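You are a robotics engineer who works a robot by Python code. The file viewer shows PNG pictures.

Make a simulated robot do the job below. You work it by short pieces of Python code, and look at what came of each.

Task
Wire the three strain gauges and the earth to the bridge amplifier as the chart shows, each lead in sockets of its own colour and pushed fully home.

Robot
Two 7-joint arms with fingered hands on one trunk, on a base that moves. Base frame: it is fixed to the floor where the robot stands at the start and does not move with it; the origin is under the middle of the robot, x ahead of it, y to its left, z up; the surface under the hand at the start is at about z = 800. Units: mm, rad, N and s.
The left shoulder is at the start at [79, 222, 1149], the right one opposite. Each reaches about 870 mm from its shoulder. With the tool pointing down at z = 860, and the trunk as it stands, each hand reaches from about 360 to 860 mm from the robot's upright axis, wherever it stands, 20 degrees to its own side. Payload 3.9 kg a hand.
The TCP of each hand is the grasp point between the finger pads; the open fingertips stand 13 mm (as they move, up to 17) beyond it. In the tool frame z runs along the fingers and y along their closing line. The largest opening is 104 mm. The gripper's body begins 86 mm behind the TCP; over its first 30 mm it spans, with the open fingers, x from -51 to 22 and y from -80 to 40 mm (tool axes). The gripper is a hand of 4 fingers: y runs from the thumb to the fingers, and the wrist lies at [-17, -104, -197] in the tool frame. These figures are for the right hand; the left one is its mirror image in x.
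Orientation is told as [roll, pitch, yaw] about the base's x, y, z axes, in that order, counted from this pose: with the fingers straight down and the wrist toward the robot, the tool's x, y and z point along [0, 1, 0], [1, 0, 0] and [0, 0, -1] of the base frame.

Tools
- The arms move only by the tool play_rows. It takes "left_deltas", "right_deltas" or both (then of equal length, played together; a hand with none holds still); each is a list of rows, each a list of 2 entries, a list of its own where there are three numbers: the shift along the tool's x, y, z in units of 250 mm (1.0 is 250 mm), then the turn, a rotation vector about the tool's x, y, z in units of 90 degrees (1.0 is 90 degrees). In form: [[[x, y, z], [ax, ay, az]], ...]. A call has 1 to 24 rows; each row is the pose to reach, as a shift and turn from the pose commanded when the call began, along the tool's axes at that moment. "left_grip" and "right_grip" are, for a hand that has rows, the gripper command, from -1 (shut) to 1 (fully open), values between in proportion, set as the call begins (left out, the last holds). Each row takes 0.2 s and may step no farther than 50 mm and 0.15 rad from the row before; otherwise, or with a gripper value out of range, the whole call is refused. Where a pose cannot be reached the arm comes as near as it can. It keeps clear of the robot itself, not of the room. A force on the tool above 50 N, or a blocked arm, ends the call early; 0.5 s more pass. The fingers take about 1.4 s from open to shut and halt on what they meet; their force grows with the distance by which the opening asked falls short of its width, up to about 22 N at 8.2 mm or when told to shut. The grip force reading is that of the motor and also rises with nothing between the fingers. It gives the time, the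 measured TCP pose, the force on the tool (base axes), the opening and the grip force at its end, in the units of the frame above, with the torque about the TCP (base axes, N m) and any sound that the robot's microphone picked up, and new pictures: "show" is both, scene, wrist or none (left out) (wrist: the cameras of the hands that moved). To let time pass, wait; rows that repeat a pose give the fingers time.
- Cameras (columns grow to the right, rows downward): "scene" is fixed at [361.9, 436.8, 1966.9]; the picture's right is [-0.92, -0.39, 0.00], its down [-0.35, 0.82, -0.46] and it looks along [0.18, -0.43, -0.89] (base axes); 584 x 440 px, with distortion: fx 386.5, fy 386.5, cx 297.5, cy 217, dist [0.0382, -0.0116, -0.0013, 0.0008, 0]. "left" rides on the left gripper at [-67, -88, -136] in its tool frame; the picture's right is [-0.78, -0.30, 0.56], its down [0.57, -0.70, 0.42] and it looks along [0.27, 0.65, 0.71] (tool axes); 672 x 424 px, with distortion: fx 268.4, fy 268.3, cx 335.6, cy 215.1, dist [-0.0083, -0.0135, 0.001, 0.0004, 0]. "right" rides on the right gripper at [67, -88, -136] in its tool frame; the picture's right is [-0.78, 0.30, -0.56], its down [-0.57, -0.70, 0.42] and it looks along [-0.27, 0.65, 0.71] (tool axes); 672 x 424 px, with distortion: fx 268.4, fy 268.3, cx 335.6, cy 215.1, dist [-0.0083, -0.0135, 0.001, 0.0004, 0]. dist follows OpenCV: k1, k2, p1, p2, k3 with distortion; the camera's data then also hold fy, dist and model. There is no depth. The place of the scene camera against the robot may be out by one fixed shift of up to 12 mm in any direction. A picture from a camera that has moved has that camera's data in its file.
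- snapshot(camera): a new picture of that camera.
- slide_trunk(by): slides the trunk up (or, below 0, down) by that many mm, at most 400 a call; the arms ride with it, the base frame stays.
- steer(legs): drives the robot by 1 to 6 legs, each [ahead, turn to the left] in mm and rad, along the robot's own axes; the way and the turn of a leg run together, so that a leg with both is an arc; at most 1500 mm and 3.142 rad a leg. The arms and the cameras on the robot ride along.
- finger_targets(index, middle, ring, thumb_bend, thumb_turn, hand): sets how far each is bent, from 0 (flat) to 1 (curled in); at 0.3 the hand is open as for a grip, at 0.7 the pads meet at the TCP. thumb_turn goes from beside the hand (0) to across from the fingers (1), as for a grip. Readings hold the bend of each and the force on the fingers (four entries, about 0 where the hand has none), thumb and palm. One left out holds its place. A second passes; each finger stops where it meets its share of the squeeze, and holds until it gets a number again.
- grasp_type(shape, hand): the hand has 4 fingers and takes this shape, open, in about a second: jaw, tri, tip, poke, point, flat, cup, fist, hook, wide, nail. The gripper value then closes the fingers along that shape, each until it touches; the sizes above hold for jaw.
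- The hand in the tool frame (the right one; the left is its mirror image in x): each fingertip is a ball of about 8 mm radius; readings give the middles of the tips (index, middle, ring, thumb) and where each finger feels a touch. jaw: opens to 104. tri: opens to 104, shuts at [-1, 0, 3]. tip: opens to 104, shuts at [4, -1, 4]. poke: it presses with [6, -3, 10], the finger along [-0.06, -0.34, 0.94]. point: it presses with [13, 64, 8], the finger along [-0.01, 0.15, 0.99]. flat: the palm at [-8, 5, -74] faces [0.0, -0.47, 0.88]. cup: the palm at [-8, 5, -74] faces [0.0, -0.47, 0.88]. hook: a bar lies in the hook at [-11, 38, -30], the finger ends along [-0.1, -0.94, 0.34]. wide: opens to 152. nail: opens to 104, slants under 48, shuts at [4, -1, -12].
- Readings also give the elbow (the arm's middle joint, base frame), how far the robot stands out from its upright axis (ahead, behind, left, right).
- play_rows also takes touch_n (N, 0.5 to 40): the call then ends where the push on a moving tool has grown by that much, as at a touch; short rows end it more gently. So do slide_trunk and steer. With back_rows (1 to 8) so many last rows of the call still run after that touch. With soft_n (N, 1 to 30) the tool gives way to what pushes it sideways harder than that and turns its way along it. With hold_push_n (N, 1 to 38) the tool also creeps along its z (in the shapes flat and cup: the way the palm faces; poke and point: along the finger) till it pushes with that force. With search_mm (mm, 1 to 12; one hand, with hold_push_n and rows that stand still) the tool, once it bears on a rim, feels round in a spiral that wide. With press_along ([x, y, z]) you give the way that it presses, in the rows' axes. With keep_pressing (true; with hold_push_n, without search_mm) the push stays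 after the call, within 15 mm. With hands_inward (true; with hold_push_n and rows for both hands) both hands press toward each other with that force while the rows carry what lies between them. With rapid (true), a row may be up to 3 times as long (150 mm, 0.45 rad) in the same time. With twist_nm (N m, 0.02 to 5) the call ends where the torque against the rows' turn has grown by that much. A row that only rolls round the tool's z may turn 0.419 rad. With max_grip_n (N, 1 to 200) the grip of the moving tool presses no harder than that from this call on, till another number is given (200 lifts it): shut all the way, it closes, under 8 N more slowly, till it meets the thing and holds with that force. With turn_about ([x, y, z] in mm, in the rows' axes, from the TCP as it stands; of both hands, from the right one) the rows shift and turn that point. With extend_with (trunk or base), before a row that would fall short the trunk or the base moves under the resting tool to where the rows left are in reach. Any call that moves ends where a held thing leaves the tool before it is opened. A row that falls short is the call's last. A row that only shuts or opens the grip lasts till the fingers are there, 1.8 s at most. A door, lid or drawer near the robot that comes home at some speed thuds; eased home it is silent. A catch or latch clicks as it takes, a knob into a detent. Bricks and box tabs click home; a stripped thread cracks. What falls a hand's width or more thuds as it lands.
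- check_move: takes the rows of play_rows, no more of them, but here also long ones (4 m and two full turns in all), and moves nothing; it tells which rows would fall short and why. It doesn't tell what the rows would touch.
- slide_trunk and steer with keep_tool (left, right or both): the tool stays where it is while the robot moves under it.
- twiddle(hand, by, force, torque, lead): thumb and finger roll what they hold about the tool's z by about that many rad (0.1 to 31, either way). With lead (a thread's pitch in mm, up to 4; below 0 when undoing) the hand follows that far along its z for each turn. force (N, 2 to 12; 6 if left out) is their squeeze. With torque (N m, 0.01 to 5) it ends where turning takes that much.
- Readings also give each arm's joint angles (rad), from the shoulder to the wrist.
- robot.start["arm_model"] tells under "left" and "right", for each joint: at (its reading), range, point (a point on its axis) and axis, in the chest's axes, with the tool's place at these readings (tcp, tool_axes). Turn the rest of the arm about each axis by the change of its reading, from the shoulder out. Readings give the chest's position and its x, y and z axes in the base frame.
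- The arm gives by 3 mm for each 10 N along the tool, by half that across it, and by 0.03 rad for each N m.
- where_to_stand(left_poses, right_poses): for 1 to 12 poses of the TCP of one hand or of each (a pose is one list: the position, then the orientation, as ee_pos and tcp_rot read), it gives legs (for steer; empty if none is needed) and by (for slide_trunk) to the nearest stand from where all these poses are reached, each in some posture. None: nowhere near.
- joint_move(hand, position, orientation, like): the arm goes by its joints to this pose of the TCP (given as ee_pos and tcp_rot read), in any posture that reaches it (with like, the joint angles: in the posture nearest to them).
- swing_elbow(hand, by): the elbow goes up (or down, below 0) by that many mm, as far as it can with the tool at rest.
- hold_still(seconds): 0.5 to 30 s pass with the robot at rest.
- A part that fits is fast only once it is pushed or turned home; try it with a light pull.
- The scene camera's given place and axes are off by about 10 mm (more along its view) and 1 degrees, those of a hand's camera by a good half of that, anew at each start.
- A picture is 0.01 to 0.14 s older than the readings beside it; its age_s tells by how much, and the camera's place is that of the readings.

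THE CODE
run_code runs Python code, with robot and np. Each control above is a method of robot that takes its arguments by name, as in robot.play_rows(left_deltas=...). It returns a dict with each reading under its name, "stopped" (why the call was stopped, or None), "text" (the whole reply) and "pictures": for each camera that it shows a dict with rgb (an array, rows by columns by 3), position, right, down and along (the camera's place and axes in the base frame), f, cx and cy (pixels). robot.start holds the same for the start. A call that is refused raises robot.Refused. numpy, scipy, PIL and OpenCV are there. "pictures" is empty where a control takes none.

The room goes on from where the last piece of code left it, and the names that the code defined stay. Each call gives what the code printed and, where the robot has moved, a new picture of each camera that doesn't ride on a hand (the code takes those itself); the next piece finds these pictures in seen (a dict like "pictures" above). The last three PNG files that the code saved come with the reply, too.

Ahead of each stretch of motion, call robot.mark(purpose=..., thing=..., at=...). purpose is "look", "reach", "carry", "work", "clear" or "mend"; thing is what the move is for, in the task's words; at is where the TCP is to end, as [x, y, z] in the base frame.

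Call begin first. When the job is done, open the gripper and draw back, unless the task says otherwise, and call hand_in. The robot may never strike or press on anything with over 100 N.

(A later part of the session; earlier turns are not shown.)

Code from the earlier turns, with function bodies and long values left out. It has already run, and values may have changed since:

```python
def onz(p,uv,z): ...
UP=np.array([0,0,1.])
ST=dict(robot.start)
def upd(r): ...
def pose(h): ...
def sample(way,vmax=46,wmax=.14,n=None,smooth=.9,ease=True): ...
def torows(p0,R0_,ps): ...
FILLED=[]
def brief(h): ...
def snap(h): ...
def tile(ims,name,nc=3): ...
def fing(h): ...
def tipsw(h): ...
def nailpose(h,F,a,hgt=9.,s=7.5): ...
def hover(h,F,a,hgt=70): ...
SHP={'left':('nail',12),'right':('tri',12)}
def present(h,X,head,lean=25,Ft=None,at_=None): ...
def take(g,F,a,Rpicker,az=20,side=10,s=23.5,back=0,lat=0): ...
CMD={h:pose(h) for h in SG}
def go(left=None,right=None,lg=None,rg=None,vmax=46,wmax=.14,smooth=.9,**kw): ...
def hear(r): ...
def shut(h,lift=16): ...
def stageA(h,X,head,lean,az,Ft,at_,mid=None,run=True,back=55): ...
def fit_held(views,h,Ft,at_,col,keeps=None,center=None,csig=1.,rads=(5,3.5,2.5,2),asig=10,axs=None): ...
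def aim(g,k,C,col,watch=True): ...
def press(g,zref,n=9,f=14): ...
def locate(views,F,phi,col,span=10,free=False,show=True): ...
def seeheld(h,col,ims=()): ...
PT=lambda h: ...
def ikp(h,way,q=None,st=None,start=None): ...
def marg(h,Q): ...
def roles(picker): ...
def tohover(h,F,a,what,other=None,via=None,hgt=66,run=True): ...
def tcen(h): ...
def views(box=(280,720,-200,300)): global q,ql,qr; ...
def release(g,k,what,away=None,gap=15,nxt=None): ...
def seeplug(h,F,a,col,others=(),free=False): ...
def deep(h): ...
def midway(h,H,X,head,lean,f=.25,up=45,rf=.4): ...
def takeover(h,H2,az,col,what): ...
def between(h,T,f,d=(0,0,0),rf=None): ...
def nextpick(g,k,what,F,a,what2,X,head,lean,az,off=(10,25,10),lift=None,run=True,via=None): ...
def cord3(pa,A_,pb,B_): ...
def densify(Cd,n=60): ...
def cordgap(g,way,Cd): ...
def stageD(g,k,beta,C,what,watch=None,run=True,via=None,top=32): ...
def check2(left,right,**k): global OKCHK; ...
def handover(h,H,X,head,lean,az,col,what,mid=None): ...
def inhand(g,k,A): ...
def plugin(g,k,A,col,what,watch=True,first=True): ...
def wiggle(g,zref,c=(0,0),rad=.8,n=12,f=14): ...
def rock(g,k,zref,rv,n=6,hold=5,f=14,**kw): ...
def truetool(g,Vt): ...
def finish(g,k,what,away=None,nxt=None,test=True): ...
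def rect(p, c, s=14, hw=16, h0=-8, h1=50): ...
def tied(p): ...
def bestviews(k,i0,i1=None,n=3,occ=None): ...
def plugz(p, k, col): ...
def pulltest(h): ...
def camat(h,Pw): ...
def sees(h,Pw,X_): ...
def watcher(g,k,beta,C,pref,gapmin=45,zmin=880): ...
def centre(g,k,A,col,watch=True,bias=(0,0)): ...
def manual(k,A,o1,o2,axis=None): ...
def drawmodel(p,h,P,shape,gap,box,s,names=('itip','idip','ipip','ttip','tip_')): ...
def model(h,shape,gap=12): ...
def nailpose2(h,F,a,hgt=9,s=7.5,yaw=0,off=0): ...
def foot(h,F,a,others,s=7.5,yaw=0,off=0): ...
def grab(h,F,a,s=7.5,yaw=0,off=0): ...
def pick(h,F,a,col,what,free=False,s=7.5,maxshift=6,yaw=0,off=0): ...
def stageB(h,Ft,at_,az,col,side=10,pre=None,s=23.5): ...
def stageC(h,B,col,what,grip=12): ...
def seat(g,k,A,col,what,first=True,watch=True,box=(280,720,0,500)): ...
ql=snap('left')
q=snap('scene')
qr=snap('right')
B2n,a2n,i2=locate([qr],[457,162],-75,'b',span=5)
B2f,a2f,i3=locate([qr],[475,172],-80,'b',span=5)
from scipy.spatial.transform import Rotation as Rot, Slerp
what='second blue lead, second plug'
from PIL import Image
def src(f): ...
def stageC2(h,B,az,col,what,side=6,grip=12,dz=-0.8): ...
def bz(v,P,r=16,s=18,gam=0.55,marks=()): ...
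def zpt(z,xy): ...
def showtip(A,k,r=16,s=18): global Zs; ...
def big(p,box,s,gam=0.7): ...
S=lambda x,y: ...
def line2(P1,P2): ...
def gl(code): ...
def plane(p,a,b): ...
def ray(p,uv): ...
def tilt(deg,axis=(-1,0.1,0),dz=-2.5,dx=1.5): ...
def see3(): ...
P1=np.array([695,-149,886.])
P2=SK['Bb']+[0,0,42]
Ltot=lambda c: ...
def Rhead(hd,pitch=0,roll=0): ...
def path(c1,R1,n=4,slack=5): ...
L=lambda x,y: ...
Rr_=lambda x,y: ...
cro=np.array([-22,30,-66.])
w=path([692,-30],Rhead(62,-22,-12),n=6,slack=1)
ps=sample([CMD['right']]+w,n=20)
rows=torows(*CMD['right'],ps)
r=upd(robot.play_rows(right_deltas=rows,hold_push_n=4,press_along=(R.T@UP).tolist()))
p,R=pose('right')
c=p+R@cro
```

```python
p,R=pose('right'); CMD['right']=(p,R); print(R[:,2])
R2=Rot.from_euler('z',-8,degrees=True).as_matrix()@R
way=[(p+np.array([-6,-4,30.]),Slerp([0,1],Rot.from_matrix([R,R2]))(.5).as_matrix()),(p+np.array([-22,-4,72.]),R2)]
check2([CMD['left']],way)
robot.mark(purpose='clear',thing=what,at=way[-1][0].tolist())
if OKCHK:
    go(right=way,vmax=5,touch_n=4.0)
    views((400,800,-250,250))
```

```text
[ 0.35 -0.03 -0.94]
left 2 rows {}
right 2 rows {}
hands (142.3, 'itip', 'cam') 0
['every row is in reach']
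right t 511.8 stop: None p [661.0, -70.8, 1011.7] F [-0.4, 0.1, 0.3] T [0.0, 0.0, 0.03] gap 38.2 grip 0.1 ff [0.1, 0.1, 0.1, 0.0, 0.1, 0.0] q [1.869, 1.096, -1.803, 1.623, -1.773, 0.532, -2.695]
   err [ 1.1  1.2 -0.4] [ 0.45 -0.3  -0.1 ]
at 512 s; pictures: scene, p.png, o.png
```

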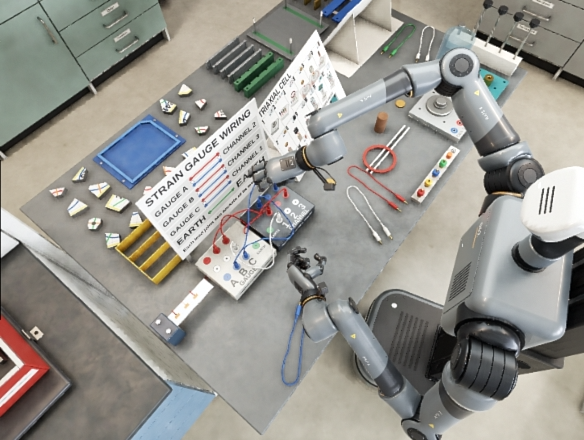

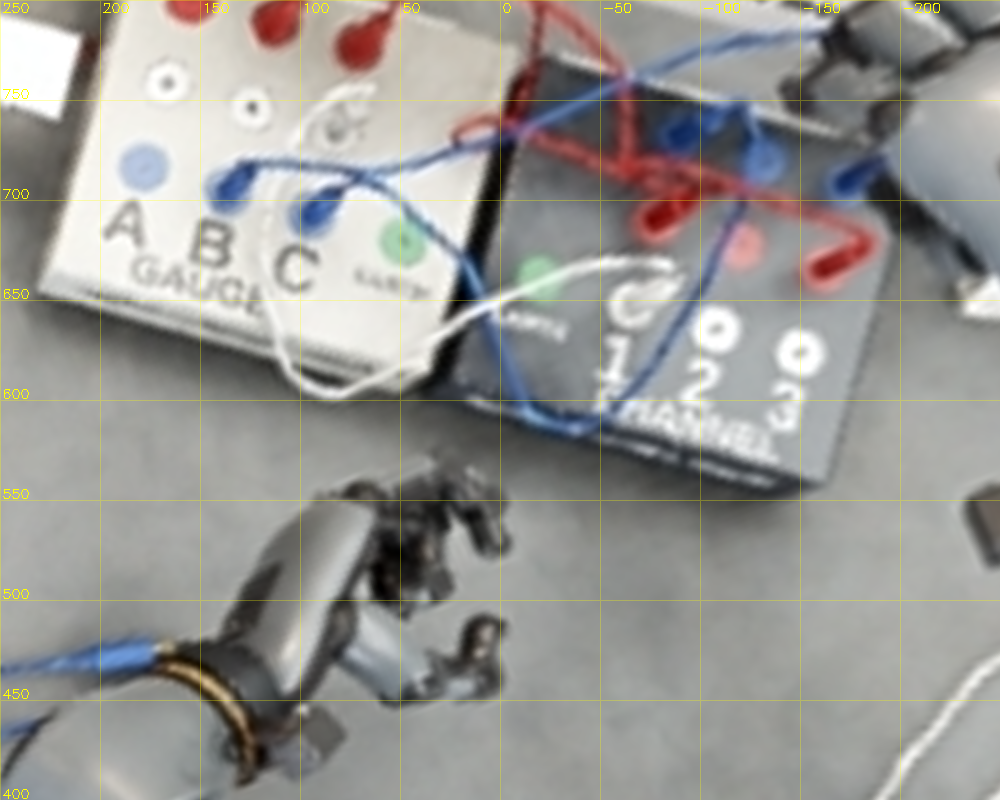

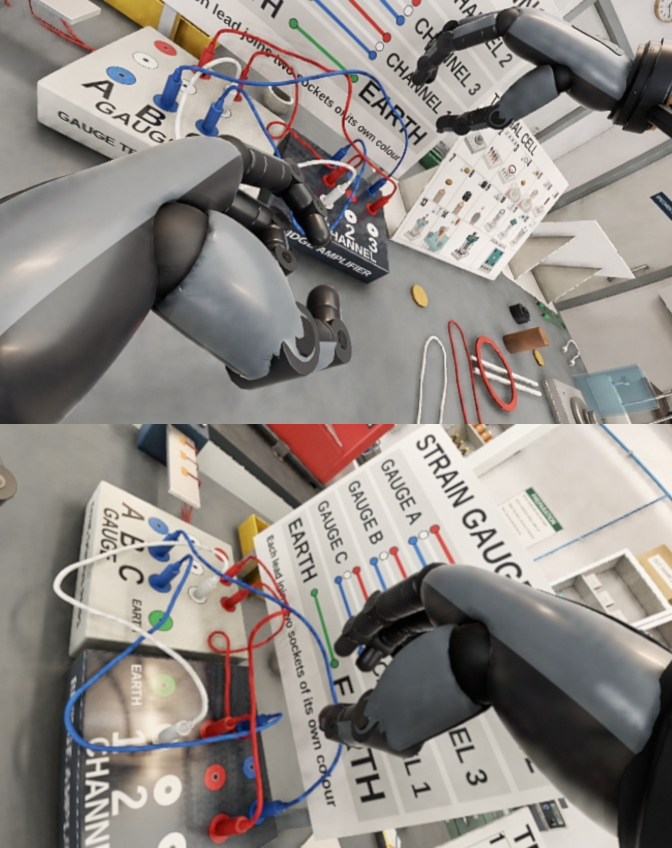

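```python
src(plugz)
tl,tr=tied(ql),tied(qr)
ims=[plugz(tl,'3b','b'),plugz(tr,'3b','b'),plugz(tl,'Bb','b'),plugz(tl,'3r','r')]
print(type(ims[0]))
tile([i if isinstance(i,np.ndarray) else i[-1] for i in ims],'o.png',2)
src(grab); print(); src(shut); print(); src(seeheld); print(); src(pick); print(); src(tohover); print(); src(nailpose2); print(); src(hover)
```

```text
rect p SK k 9 14 -8 52 () im SK k p 'position' - v np arctan2|self v 2 np hypot|self v 0 v 1 () () el np linspace|self 0 2 np pi * 40 () t (0, 30) z t a cv2 circle|self im int 14 6 np cos|self a () * + 9 * () int 52 z - 6 np sin|self a () * np tan|self el () * - 9 * () 1 (0, 255, 0) -1 () J J cv2 putText|self im, k (3, 20) 0 0.7 (0, 255, 255) 2 () im
<class 'numpy.ndarray'>
nailpose2 h, F a 21 s, yaw off () T go () h, T 0 (0, 0, 16) + T 1 T 28 0.5 ('vmax', 'smooth') () T 0 pose h () 0 - e rel h, e 0 0.5 * e 1 0.5 * -17 3.2 2.5 ('step', 'touch_n') () fing h () print tipsw h () 'aim' F, s a * - () np array|self tipsw h () () None None 2 mean|self () ZT - zt print 'tips above table' round zt 1 () () zt 11.5 <

upd robot play_rows () h '_deltas' + Z 3 * h '_grip' + -1 5 3 ('max_grip_n', 'hold_push_n') () () r brief h () fing h () pose h () CMD h rel h 0 0 lift 8 ('step',) () r fing h ()

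snap h () q pose h () q 'hp' ST h '_finger forces' + ff held h, q M_ h (-3, -2.5, -8.0) () M_ h (-0.97, 0.22, 0) () col TPN h M_ h (4, -2.8, -8.5) () 2 ('csig',) () Ft, at_ im2 tile list ims () im2 + cr q (136, 60, 536, 400) 1 () + 'o.png' () min ff 0 ff 4 () 2 bool(<) J print 'NOT HELD' () Ft, at_

snap h () V_ locate V_ F np rad2deg|self np arctan2|self a 1 a 0 () () col 8 free ('span', 'free') () F1, a1 ims np linalg norm|self F1, F - None 2 () maxshift bool(>) J tile ims cr V_ (0, 0, 672, 424) 1 () + 'o.png' () print 'MOVED, stop' () grab h, F1 a1, s yaw, off () J tile ims cr snap h () (0, 0, 672, 424) 1 () + 'o.png' () print 'TOO HIGH' () shut h () seeheld h, col ims ()

dict SHP () sv ('nail', 24) SHP h hover h, F a, hgt () Hh OTH h g ('tri', 25) SHP g h, via J Hh + g, other J CMD g W check2 W 'left' W 'right' () nailpose h, F a () T report h, T () print 'other hand at pick' handgap h 'left' bool(==) J T, W g -1 J W, g -1 T 1 () () () run J SHP update|self sv () kw abs ST h '_finger_gap' + 23 - () 3 bool(>) J gv 23 () kw, h 0 'g' + other J abs ST g '_finger_gap' + 26 - () 4 bool(>) J gv 26 () kw, g 0 'g' + robot mark|self 'reach' what, T 0 tolist|self () ('purpose', 'thing', 'at') () go () W x x, x h bool(==) J other J J x, W x J x kw () x

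nailpose h, F a, hgt s () p, R p, R PN h () @ + G rodr UP D yaw () () R @ R, G R PN h () @ - off, R None None 1 * + R

nailpose h, F a, hgt () p, R p, R M_ h (-14, -14, 0) () @ + R
at 512 s; pictures: o.png
```

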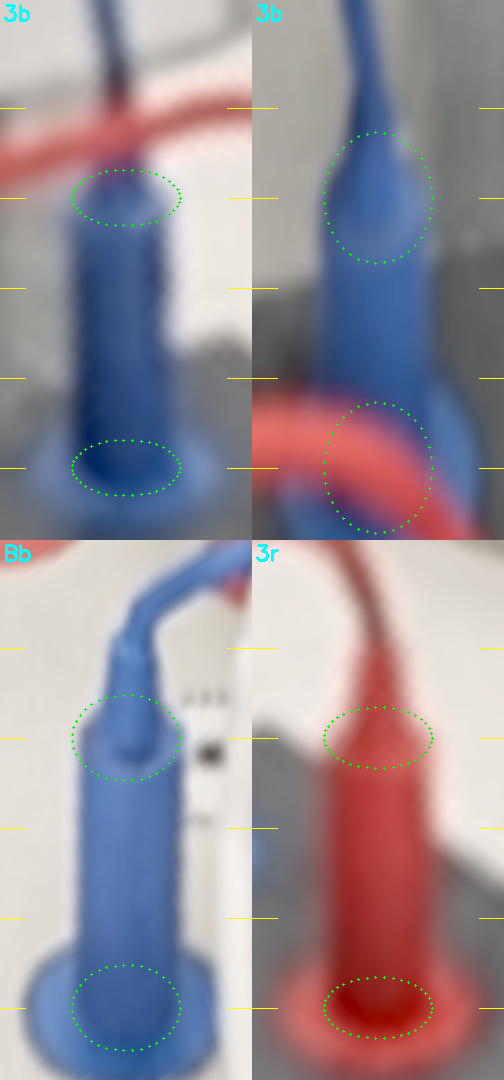

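```python
what='third blue lead, first plug'
print(FILLED)
rel_=B2f-B2n; side=np.cross(UP,a2n); print('B2f from B2n: along',rel_@a2n,'side',rel_@side)
X=[510,30,905]
Pp,Fw,aw=present('right',X,-3,37); Tk=take('left',Fw,aw,Pp[1],30,back=55,lat=12); print(Tk)
Hh=hover('right',B2n,a2n,62); print(Hh)
for off in ([40,250,30],[60,270,10],[70,230,40]):
    wait=(Tk[0]+np.array(off,float),Tk[1])
    s_=Slerp([0,1],Rot.from_matrix([CMD['right'][1],Hh[1]]))
    tohover('right',B2n,a2n,what,via=[(np.array([560,-10,985.]),s_(.4).as_matrix())],other=[wait],hgt=62,run=False); print(off,OKCHK)
```

```text
['1r', 'Cr', '1b', 'Cw', '3r', 'Br', 'Cb', '1w', 'Bb', '3b']
B2f from B2n: along -5.109572275009199 side 20.270653329136042
(array([516.28,  86.93, 964.85]), array([[ 0.54,  0.84,  0.12],
       [ 0.66, -0.33, -0.67],
       [-0.52,  0.44, -0.73]]))
(array([443.98, 151.13, 848.97]), array([[-0.1,  1. ,  0. ],
       [ 1. ,  0.1,  0. ],
       [ 0. ,  0. , -1. ]]))
left 10 rows {}
right 10 rows {}
hands (111.2, 'itip', 'ipip') 4
['every row is in reach']
right 1 rows {'table': (1.0, 'itip', 0)}
other hand at pick [(182.6, 'tn1', 'palm3')]
[40, 250, 30] True
left 10 rows {}
right 10 rows {}
hands (121.9, 'itip', 'ipip') 4
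['every row is in reach']
right 1 rows {'table': (1.0, 'itip', 0)}
other hand at pick [(194.9, 'tn1', 'imcp')]
[60, 270, 10] True
left 10 rows {}
right 10 rows {}
hands (99.4, 'itip', 'ipip') 4
['every row is in reach']
right 1 rows {'table': (1.0, 'itip', 0)}
other hand at pick [(184.9, 'tn1', 'imcp')]
[70, 230, 40] True
at 512 s; pictures: scene
```

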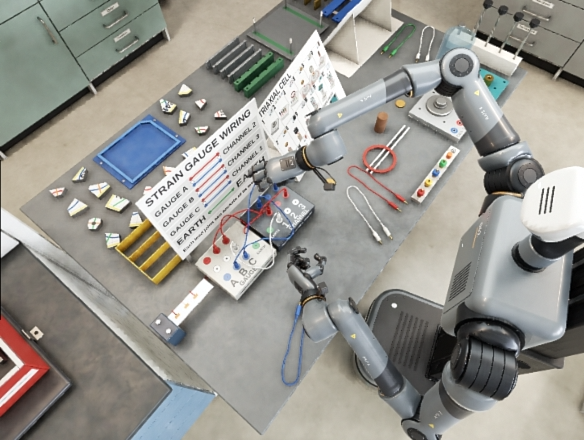

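```python
wait=(Tk[0]+np.array([40,190,25.]),Tk[1])
Fh=B2n+24*a2n
robot.mark(purpose='reach',thing=what,at=nailpose('right',B2n,a2n)[0].tolist())
SHP['right']=('tri',38)
roles('right')
via=[(np.array([555,-5,985.]),s_(.4).as_matrix())]
tohover('right',Fh,a2n,what,via=via,other=[wait],hgt=60,run=False)
if OKCHK:
    tohover('right',Fh,a2n,what,via=via,other=[wait],hgt=60)
    rn=seeplug('right',B2n,a2n,'b'); im1=np.array(Image.open('o.png'))
    rf=seeplug('right',B2f,a2f,'b'); Image.fromarray(im1).save('p.png')
    print(ST['right_shape'],ST['left_shape'],ST['right_bend'],ST['left_bend'])
```

```text
left 9 rows {}
right 9 rows {}
hands (88.3, 'itip', 'ipip') 4
['every row is in reach']
right 1 rows {'table': (1.0, 'itip', 0)}
other hand at pick [(148.6, 'tn1', 'palm3')]
left 9 rows {}
right 9 rows {}
hands (88.3, 'itip', 'ipip') 4
['every row is in reach']
right 1 rows {'table': (1.0, 'itip', 0)}
other hand at pick [(148.6, 'tn1', 'palm3')]
left t 517.3 stop: None p [555.6, 276.6, 988.5] F [0.3, 0.0, -1.0] T [0.01, 0.02, -0.05] gap 26.1 grip 0.1 ff [0.1, 0.0, 0.0, 0.0, 0.0, 0.1] q [0.122, 0.735, 0.3, 1.958, 1.627, -1.197, -0.096]
   err [-0.68 -0.33 -1.35] [-0.09  0.29 -0.05]
right t 517.3 stop: None p [449.8, 128.7, 847.1] F [-0.2, 0.1, -0.5] T [-0.03, 0.0, -0.01] gap 22.1 grip 0.0 ff [0.1, 0.0, 0.1, 0.0, 0.1, 0.0] q [1.785, 0.374, -1.702, 1.7, -2.082, 1.19, -1.344]
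   err [-1.    0.58  0.13] [-0.12  0.1  -0.23]
plug [458.31 162.32 805.17] phi -74.3 tilt -0.0 q 0.71
footprint []
plug [476.5  173.05 805.17] phi -80.6 tilt -0.0 q 0.65
footprint []
nail tri [0.72, 0.93, 0.95, 0.5, 1.0] [0.6, 0.6, 0.95, 0.6, 1.0]
at 517 s; pictures: scene, o.png, p.png
```

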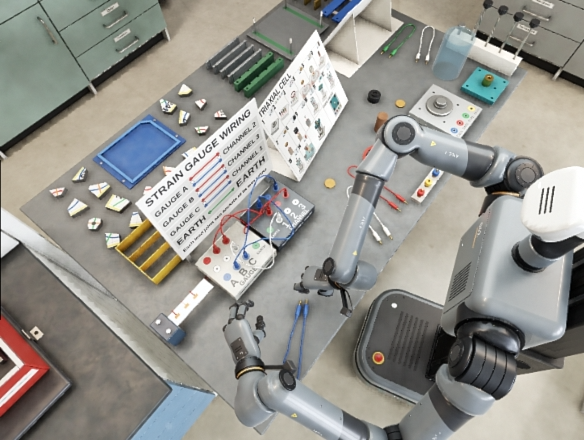

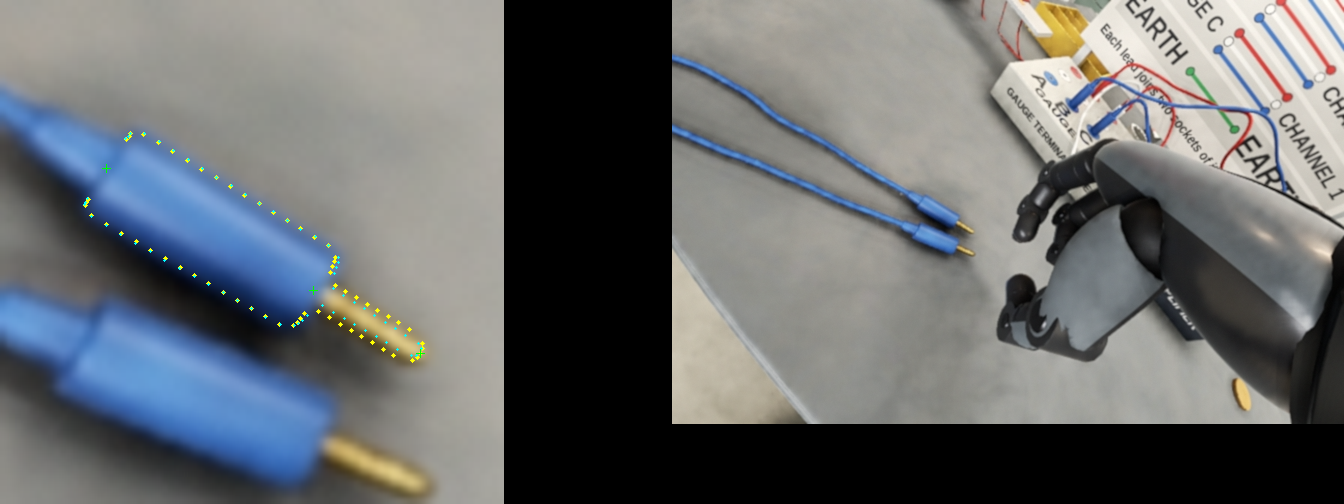

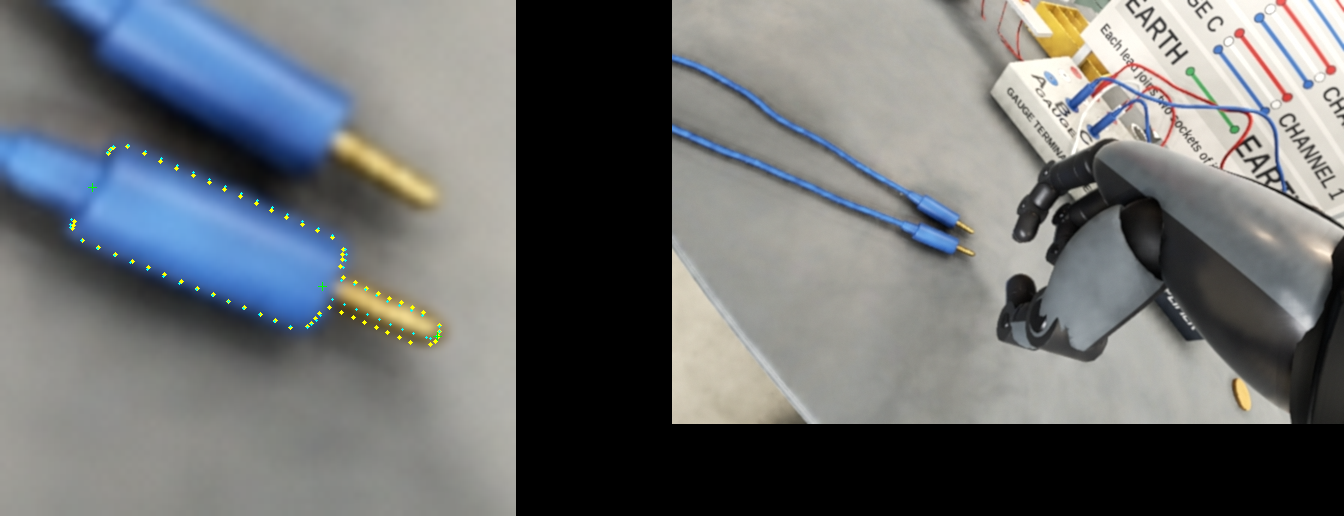

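```python
B2n,a2n=rn; B2f,a2f=rf
h='right'
robot.mark(purpose='reach',thing=what,at=nailpose(h,B2n,a2n)[0].tolist())
ok=grab(h,B2n,a2n,-26,0,-9)
if ok:
    z=pose(h)[0][2]; dz=CMD[h][0][2]-z
    e=pose(h)[0]-CMD[h][0]
    way=[]
    for s,off in ((-17,-7),(-8,-2.5),(0,1.5),(7.5,0)):
        T=nailpose2(h,B2n,a2n,9,s,0,off); way.append((np.array([T[0][0]-0.5*e[0],T[0][1]-0.5*e[1],CMD[h][0][2]+1.2]),T[1]))
    go(right=way,vmax=6,touch_n=6)
    fing(h); print(tipsw(h))
    qq=snap(h); tile([big(qq,(170,130,470,380),3)],'o.png')
```

```text
right t 518.2 stop: None p [458.9, 132.2, 808.6] F [-0.3, 0.3, 0.6] T [0.04, 0.04, 0.0] gap 22.1 grip 0.1 ff [0.0, 0.0, 0.0, 0.1, 0.0, 0.0] q [1.724, 0.302, -1.749, 1.616, -2.142, 1.154, -1.318]
   err [1.46 0.28 0.63] [-0.24  0.1   0.21]
right t 519.9 stop: stopped in row 6 (right hand): the force on the tool changed by as much as was asked; the commanded pose now lies on the row's line, as far along as the tool got p [457.5, 131.9, 796.7] F [0.9, -0.5, 0.2] T [0.0, 0.0, -0.01] gap 22.1 grip 0.1 ff [0.1, 0.0, 0.0, 0.1, 0.4, 0.0] q [1.707, 0.286, -1.765, 1.602, -2.162, 1.143, -1.304]
  !! ["stopped in row 6 (right hand): the force on the tool changed by as much as was asked; the commanded pose now lies on the row's line, as far along as the tool got"]
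right bend [0.72, 0.93, 0.95, 0.5, 1.0] ff [0.1, 0.0, 0.0, 0.1, 0.4, 0.0] tips [9.0, 17.8, -11.8] [0.2, -20.0, -12.4] touch [None, None, None, [4.7, -32.7, -10.6]] gap 22.1 F [-0.53, -0.12, -2.28]
(array([474.47, 142.4 , 808.48]), array([437.55, 130.43, 809.1 ])) aim [465.33 137.28 805.17]
tips above table 9.6
right t 521.9 stop: None p [457.8, 164.5, 796.9] F [0.3, 0.1, -0.2] T [-0.03, 0.03, 0.02] gap 23.1 grip 0.0 ff [0.2, 0.0, 0.0, 0.1, 0.0, 0.0] q [1.702, 0.194, -1.731, 1.489, -2.135, 1.159, -1.333]
   err [ 0.43 -0.41 -1.  ] [ 0.2   0.36 -0.31]
right bend [0.72, 0.93, 0.95, 0.5, 1.0] ff [0.2, 0.0, 0.0, 0.1, 0.0, 0.0] tips [9.0, 17.8, -11.8] [0.6, -21.8, -13.4] touch [None, None, None, [4.7, -32.7, -10.6]] gap 23.1 F [-0.53, -0.12, -2.28]
(array([474.94, 174.78, 808.63]), array([436.1 , 163.4 , 810.43]))
at 522 s; pictures: scene, o.png
```

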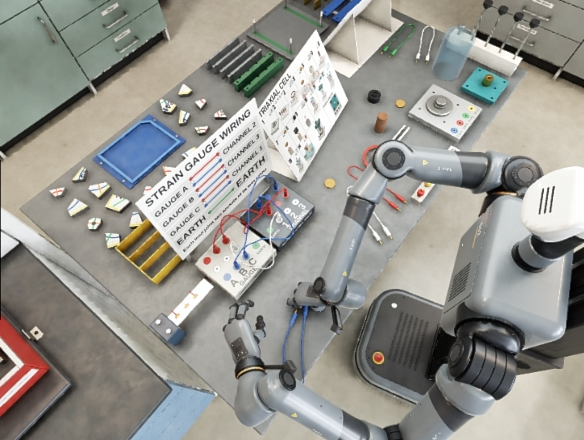

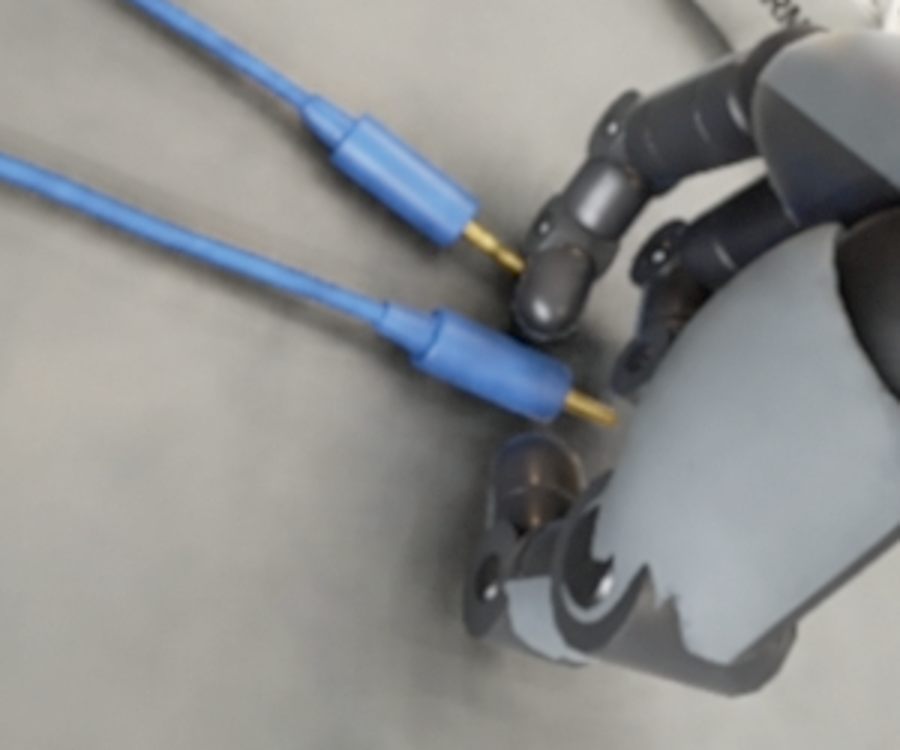

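```python
shut(h); H=seeheld(h,'b',[]); print(H,deep(h))
```

```text
right t 524.2 stop: None p [456.7, 165.5, 796.2] F [-0.2, -1.3, 3.3] T [0.01, -0.01, -0.03] gap 6.0 grip 4.5 ff [4.8, 0.0, 0.0, 0.0, 5.1, 0.1] q [1.7, 0.192, -1.733, 1.487, -2.136, 1.157, -1.332]
right bend [0.75, 0.99, 1.0, 0.5, 1.0] ff [4.8, 0.0, 0.0, 0.0, 5.1, 0.1] tips [7.6, 8.0, -11.9] [1.3, -16.1, -13.0] touch [[7.2, 3.0, -10.4], None, None, [0.9, -8.3, -11.5]] gap 6.0 F [-0.38, -0.23, 4.14]
right t 525.0 stop: None p [457.9, 163.9, 811.7] F [0.8, -0.7, 0.1] T [0.02, -0.01, 0.02] gap 5.3 grip 4.7 ff [3.5, 0.1, 0.0, 0.1, 3.7, 0.1] q [1.724, 0.216, -1.716, 1.515, -2.114, 1.173, -1.34]
right bend [0.75, 0.99, 1.0, 0.5, 1.0] ff [3.5, 0.1, 0.0, 0.1, 3.7, 0.1] tips [7.9, 8.4, -10.8] [0.2, -14.2, -12.8] touch [[6.3, 2.4, -9.8], None, None, [1.5, -8.0, -10.8]] gap 5.3 F [-0.38, -0.23, 4.14]
held F [-1.97 -5.58 -7.13] a [-0.95  0.3  -0.06] tip [-18.18  -0.56  -8.15] theta -3.6 side 17.2 grip s 4.8
touch z -10.3
(array([-1.97, -5.58, -7.13]), array([-0.95,  0.3 , -0.06])) True
at 525 s; pictures: scene, o.png
```

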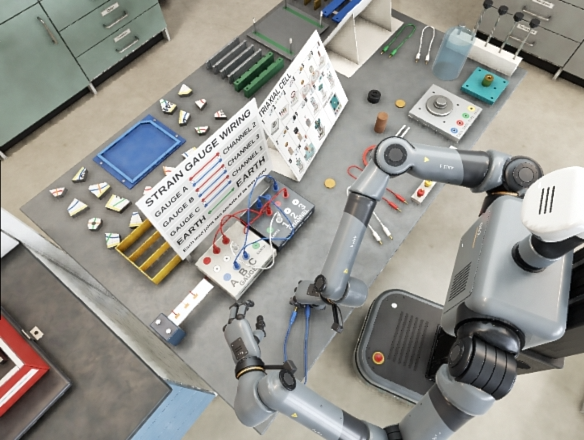

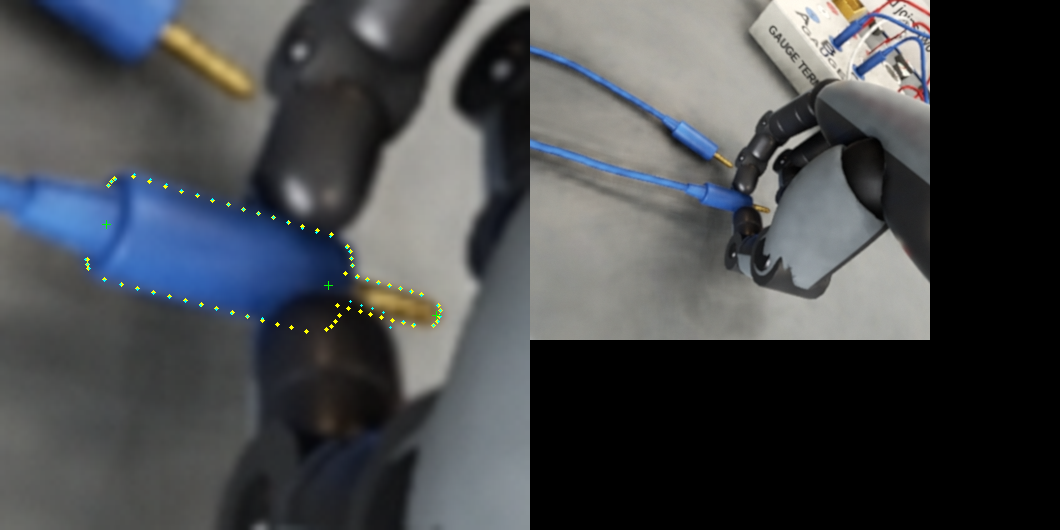

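```python
X=[510,50,905]
m=midway('right',H,X,-3,37,f=0.2,up=35,rf=0.3)
stageA('right',X,-3,37,30,*H,mid=m,run=False); print(OKCHK)
if OKCHK:
    H2=handover('right',H,X,-3,37,30,'b',what,mid=m); print(H2)
    views((350,760,-50,450))
    Image.fromarray(np.vstack([ql['rgb'],qr['rgb']])).resize((1008,1272),Image.LANCZOS).save('o.png')
```

```text
left 10 rows {}
right 10 rows {}
hands (51.2, 'tn1', 'tip_') 9
['every row is in reach']
True
left 10 rows {}
right 10 rows {}
hands (51.2, 'tn1', 'tip_') 9
['every row is in reach']
left t 527.5 stop: None p [517.2, 106.3, 962.7] F [0.6, 0.0, -1.2] T [0.02, -0.03, 0.01] gap 26.1 grip 0.0 ff [0.1, 0.0, 0.0, 0.0, 0.0, 0.1] q [0.044, 0.602, -0.096, 2.314, 1.11, -0.962, 0.276]
   err [ 1.1  -0.69 -2.12] [-0.16  0.15 -0.19]
right t 527.5 stop: None p [515.3, 56.7, 899.2] F [-0.2, -0.6, -0.9] T [0.0, 0.01, 0.01] gap 4.0 grip 4.7 ff [4.7, 0.0, 0.0, 0.0, 4.7, 0.0] q [1.351, 1.037, -1.496, 2.018, -2.494, 0.586, -0.665]
   err [-0.93  0.95 -2.05] [-0.07 -0.06  0.36]
right bend [0.75, 1.0, 1.0, 0.5, 1.0] ff [4.7, 0.0, 0.0, 0.0, 4.7, 0.0] tips [8.5, 7.2, -10.3] [0.2, -14.2, -12.8] touch [[5.5, 1.5, -8.8], None, None, [1.6, -8.4, -10.7]] gap 4.0 F [-0.38, -0.23, 4.14]

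held F [-2.1  -2.1  -7.04] a [-0.94  0.31 -0.12] tip [-18.15   3.12  -9.09] theta -7.3 side 17.9 grip s None
plug axis [-0.02 -0.65 -0.76]
(array([-2.1 , -2.1 , -7.04]), array([-0.94,  0.31, -0.12]))
at 528 s; pictures: scene, p.png, o.png
```

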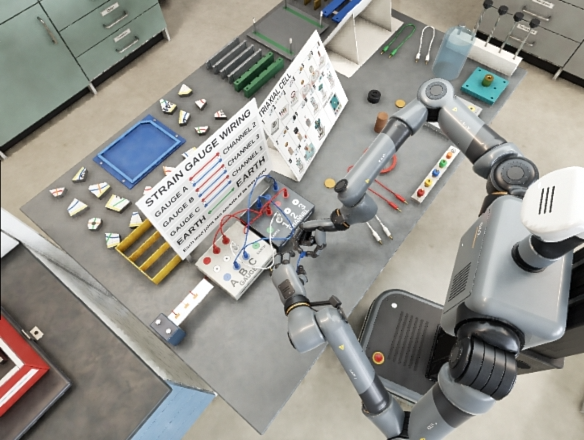

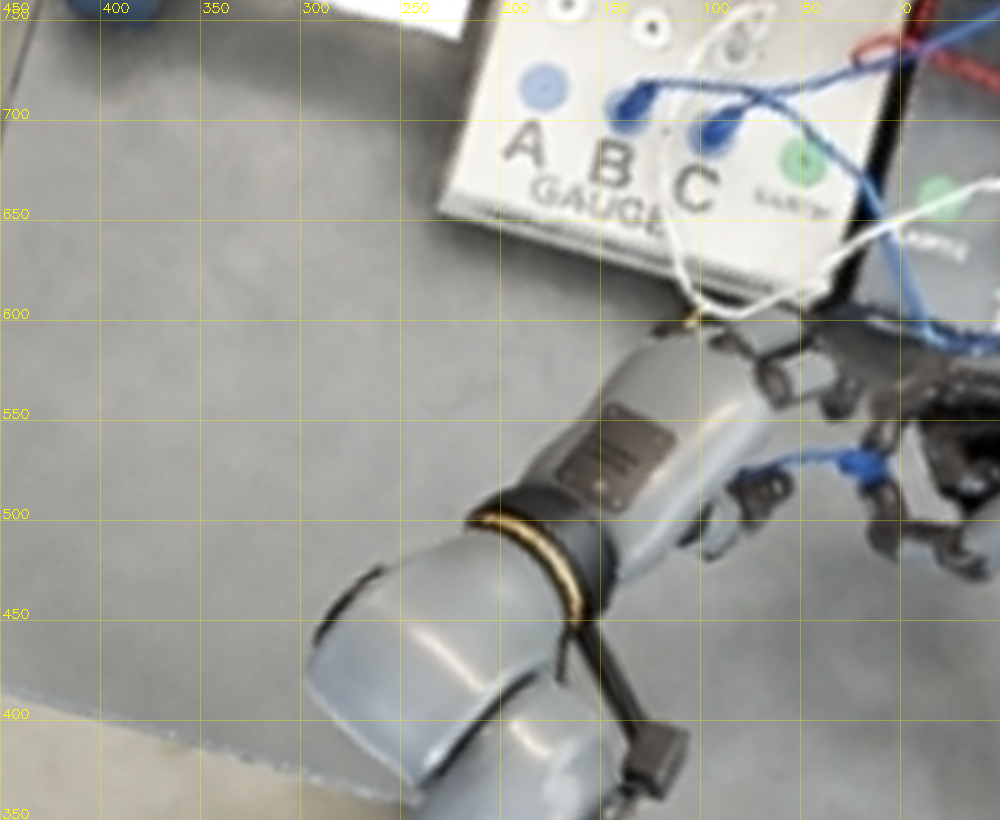

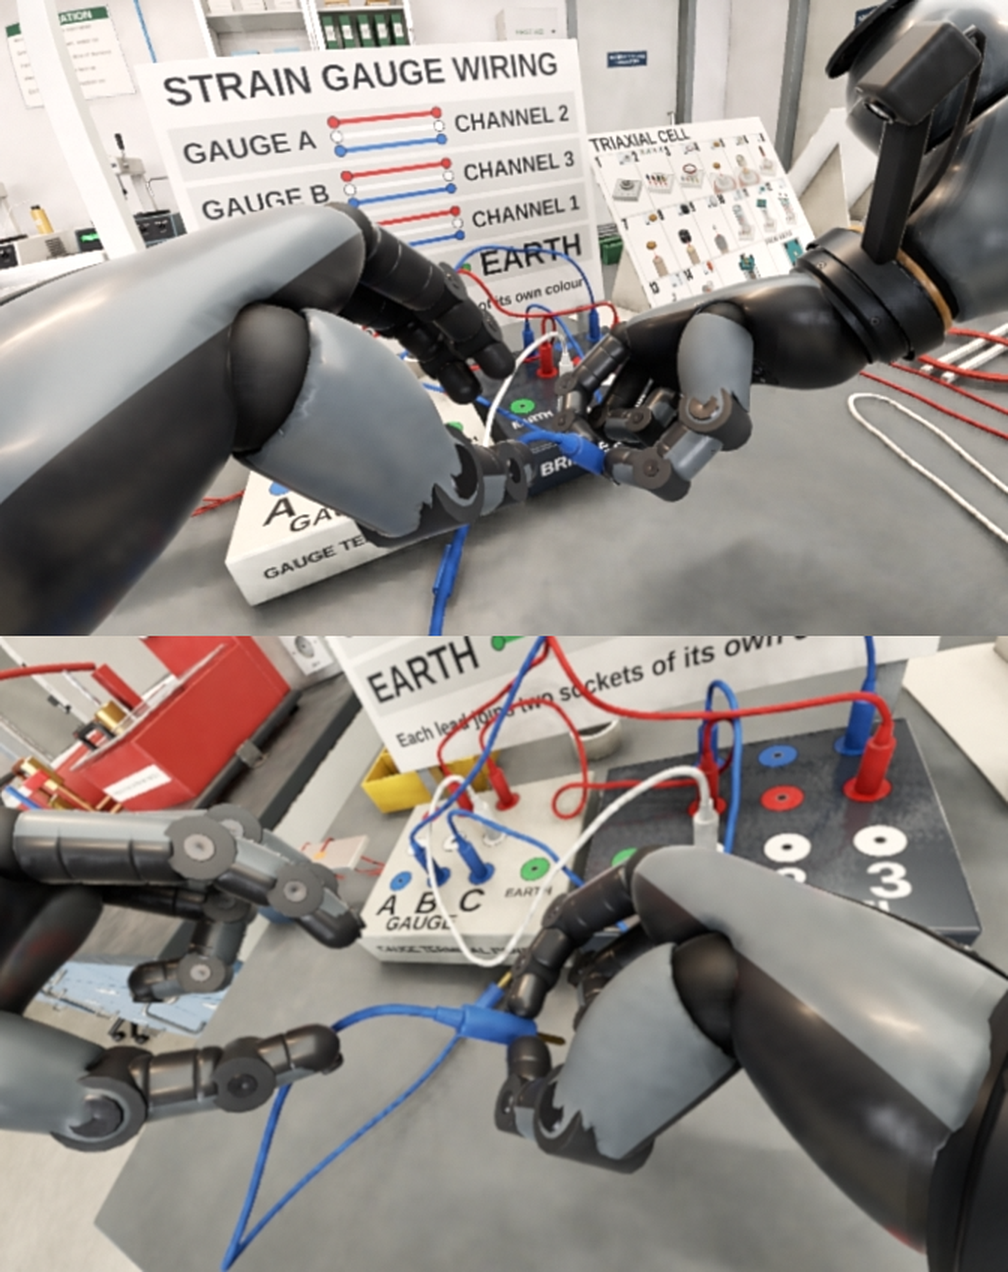

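```python
tile([big(qr,(130,200,400,424),4),big(ql,(260,240,440,424),4)],'o.png',2)
```

```text
at 528 s; pictures: none, as the robot has not moved
```

```python
tile([big(qr,(130,200,400,424),4),big(ql,(260,240,440,424),4)],'o.png',1)
```

```text
at 528 s; pictures: o.png
```

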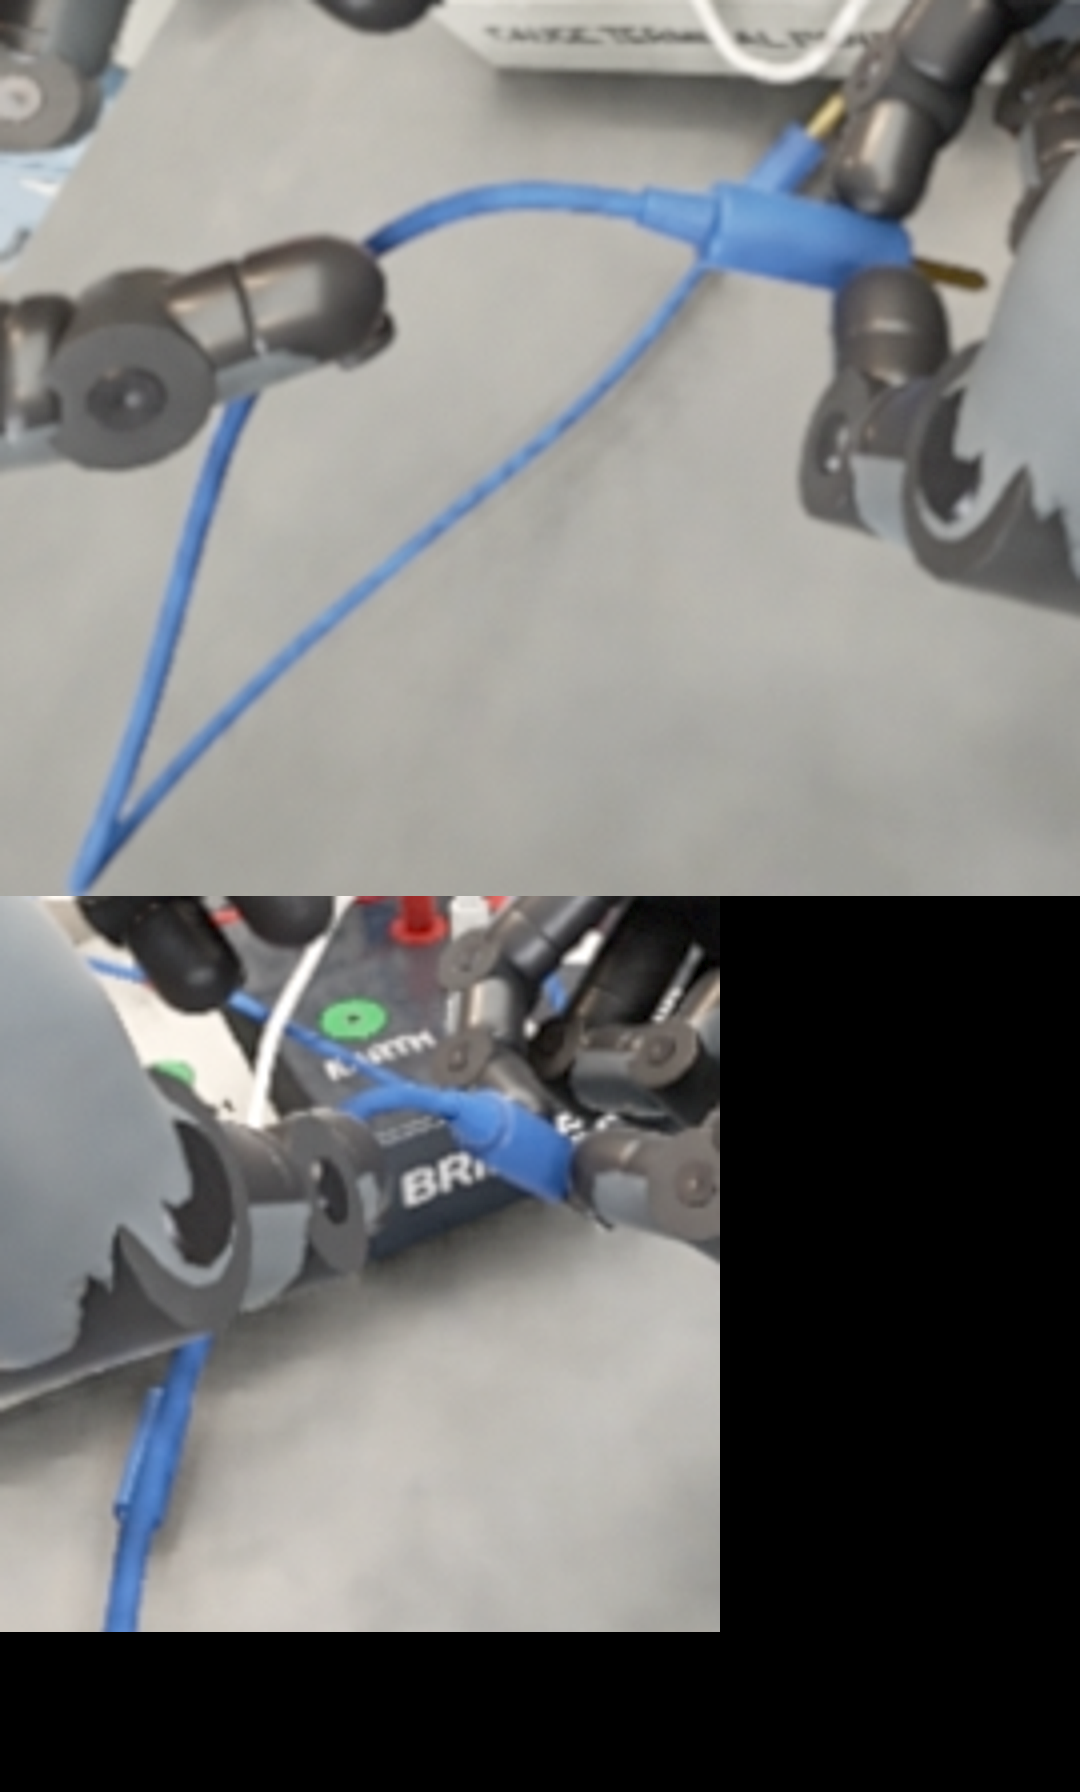

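```python
Rp=[(130+x/4,200+y/4) for x,y in [(640,205),(580,198),(520,194),(460,203),(410,223),(375,245),(300,310),(240,400),(210,470),(180,590),(140,720)]]
Lp=[(260+x/4,240+y/4) for x,y in [(470,216),(410,200),(380,202),(350,214),(290,270),(240,350),(195,440),(165,540),(135,640),(120,730),(110,850)]]
tl,tr=tied(ql),tied(qr)
C1=cord3(tr,Rp,tl,Lp); print(C1)
P=pose('right'); Fw=P[0]+P[1]@H2[0]; aw=P[1]@H2[1]; print('rear',Fw-42*aw)
T=take('left',Fw,aw,P[1],30,10); print(((C1[:,:3]-T[0])@T[1]).round(0))
pl,Rl=pose('left'); print(((C1[:,:3]-pl)@Rl).round(0))
print('partner',onz(tr,(130+805/4,200+140/4),805.2),onz(tr,(130+838/4,200+100/4),805.2),onz(tr,(130+690/4,200+285/4),802))
```

```text
[[549.31 119.17 868.44   0.05]
 [537.21 114.18 896.72   0.17]
 [511.92  89.48 943.03   0.06]
 [516.16 105.35 937.     0.29]
 [506.06 100.31 950.52   0.83]
 [501.93 101.86 954.12   0.04]
 [490.33 101.84 962.69   0.06]
 [492.02 142.96 934.01   0.07]
 [484.33 154.2  926.6    0.21]
 [471.02 162.25 921.23  12.39]
 [459.4  160.42 928.33  46.6 ]]
rear [513.02  77.51 933.84]
[[ 85.  -4.   7.]
 [ 59.  -1. -11.]
 [  4.   4. -29.]
 [ 20.   1. -36.]
 [  4.  -0. -43.]
 [  1.  -3. -47.]
 [-10.  -9. -55.]
 [ 34. -31. -63.]
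 [ 42. -44. -67.]
 [ 44. -60. -71.]
 [ 33. -66. -76.]]
[[ 75. -17.  64.]
 [ 51. -14.  45.]
 [ -4.  -7.  25.]
 [ 12. -11.  19.]
 [ -3. -13.  12.]
 [ -6. -15.   8.]
 [-17. -21.  -0.]
 [ 27. -45.  -6.]
 [ 34. -59.  -9.]
 [ 35. -75. -12.]
 [ 24. -81. -18.]]
partner [596.06 108.01 805.2 ] [606.99  97.83 805.2 ] [559.24 143.85 802.  ]
at 528 s; pictures: none, as the robot has not moved
```

```python
Image.fromarray(big(q,(275,235,325,285),18)).save('o.png')
```

```text
at 528 s; pictures: o.png
```

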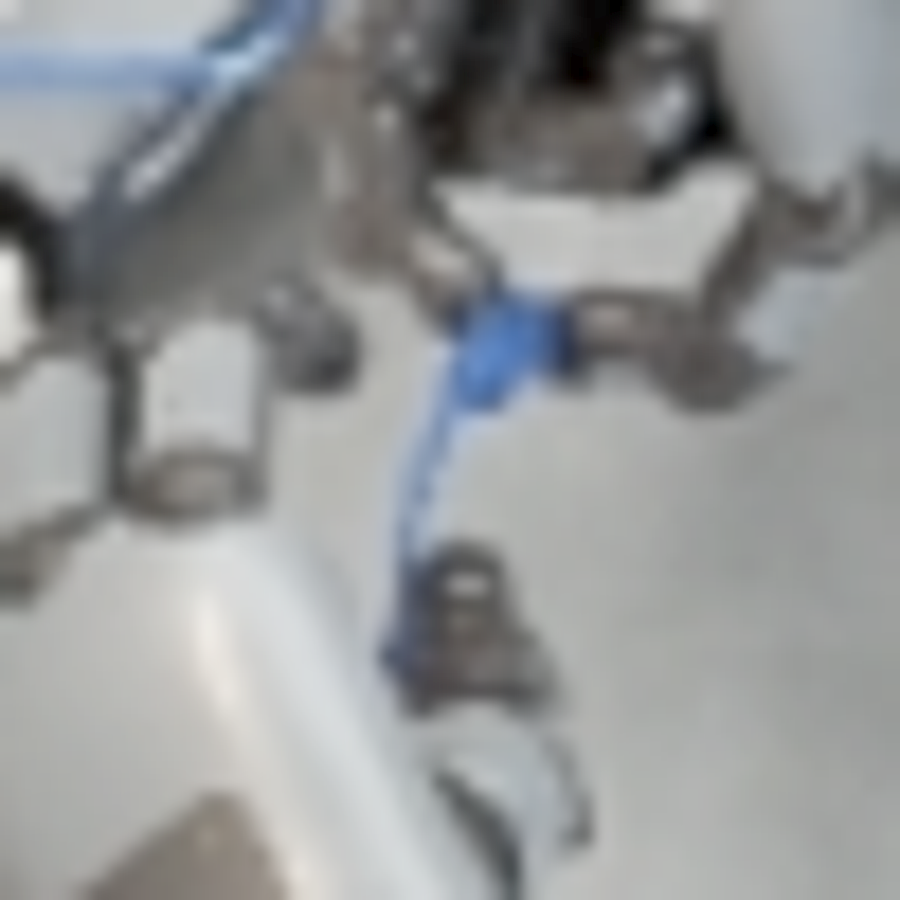

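```python
robot.mark(purpose='reach',thing=what,at=T[0].tolist())
B=stageB('right',*H2,30,'b'); print(B)
```

```text
gap [(5.7, 'tn1', 'tip_'), (5.8, 'mn', 'itip')]
left t 529.5 stop: None p [510.7, 68.4, 921.5] F [0.0, -0.1, 1.3] T [-0.03, 0.01, -0.01] gap 26.1 grip 0.0 ff [0.0, 0.0, 0.0, 0.0, 0.0, 0.1] q [-0.031, 0.499, -0.239, 2.295, 0.939, -0.838, 0.278]
   err [ 0.62  1.05 -1.63] [-0.01  0.04  0.16]
right bend [0.75, 1.0, 1.0, 0.5, 1.0] ff [4.7, 0.0, 0.0, 0.1, 4.7, 0.0] tips [8.5, 7.2, -10.3] [0.2, -14.2, -12.8] touch [[5.8, 1.9, -8.9], None, None, [1.1, -8.9, -11.2]] gap 4.0 F [-0.38, -0.23, 4.14]
held F [-1.61 -2.57 -7.7 ] a [-0.94  0.3  -0.13] tip [-17.67   2.58  -9.84] theta -7.6 side 17.6 grip s None
in placer [-0.59 -2.37 26.22] [-0.01 -0.18  0.98] off [-2.43  0.48 -0.92]
(array([-1.61, -2.57, -7.7 ]), array([-0.94,  0.3 , -0.13]), array([-0.59, -2.37, 26.22]), array([-0.01, -0.18,  0.98]), array([-2.43,  0.48, -0.92]))
at 530 s; pictures: scene, o.png
```

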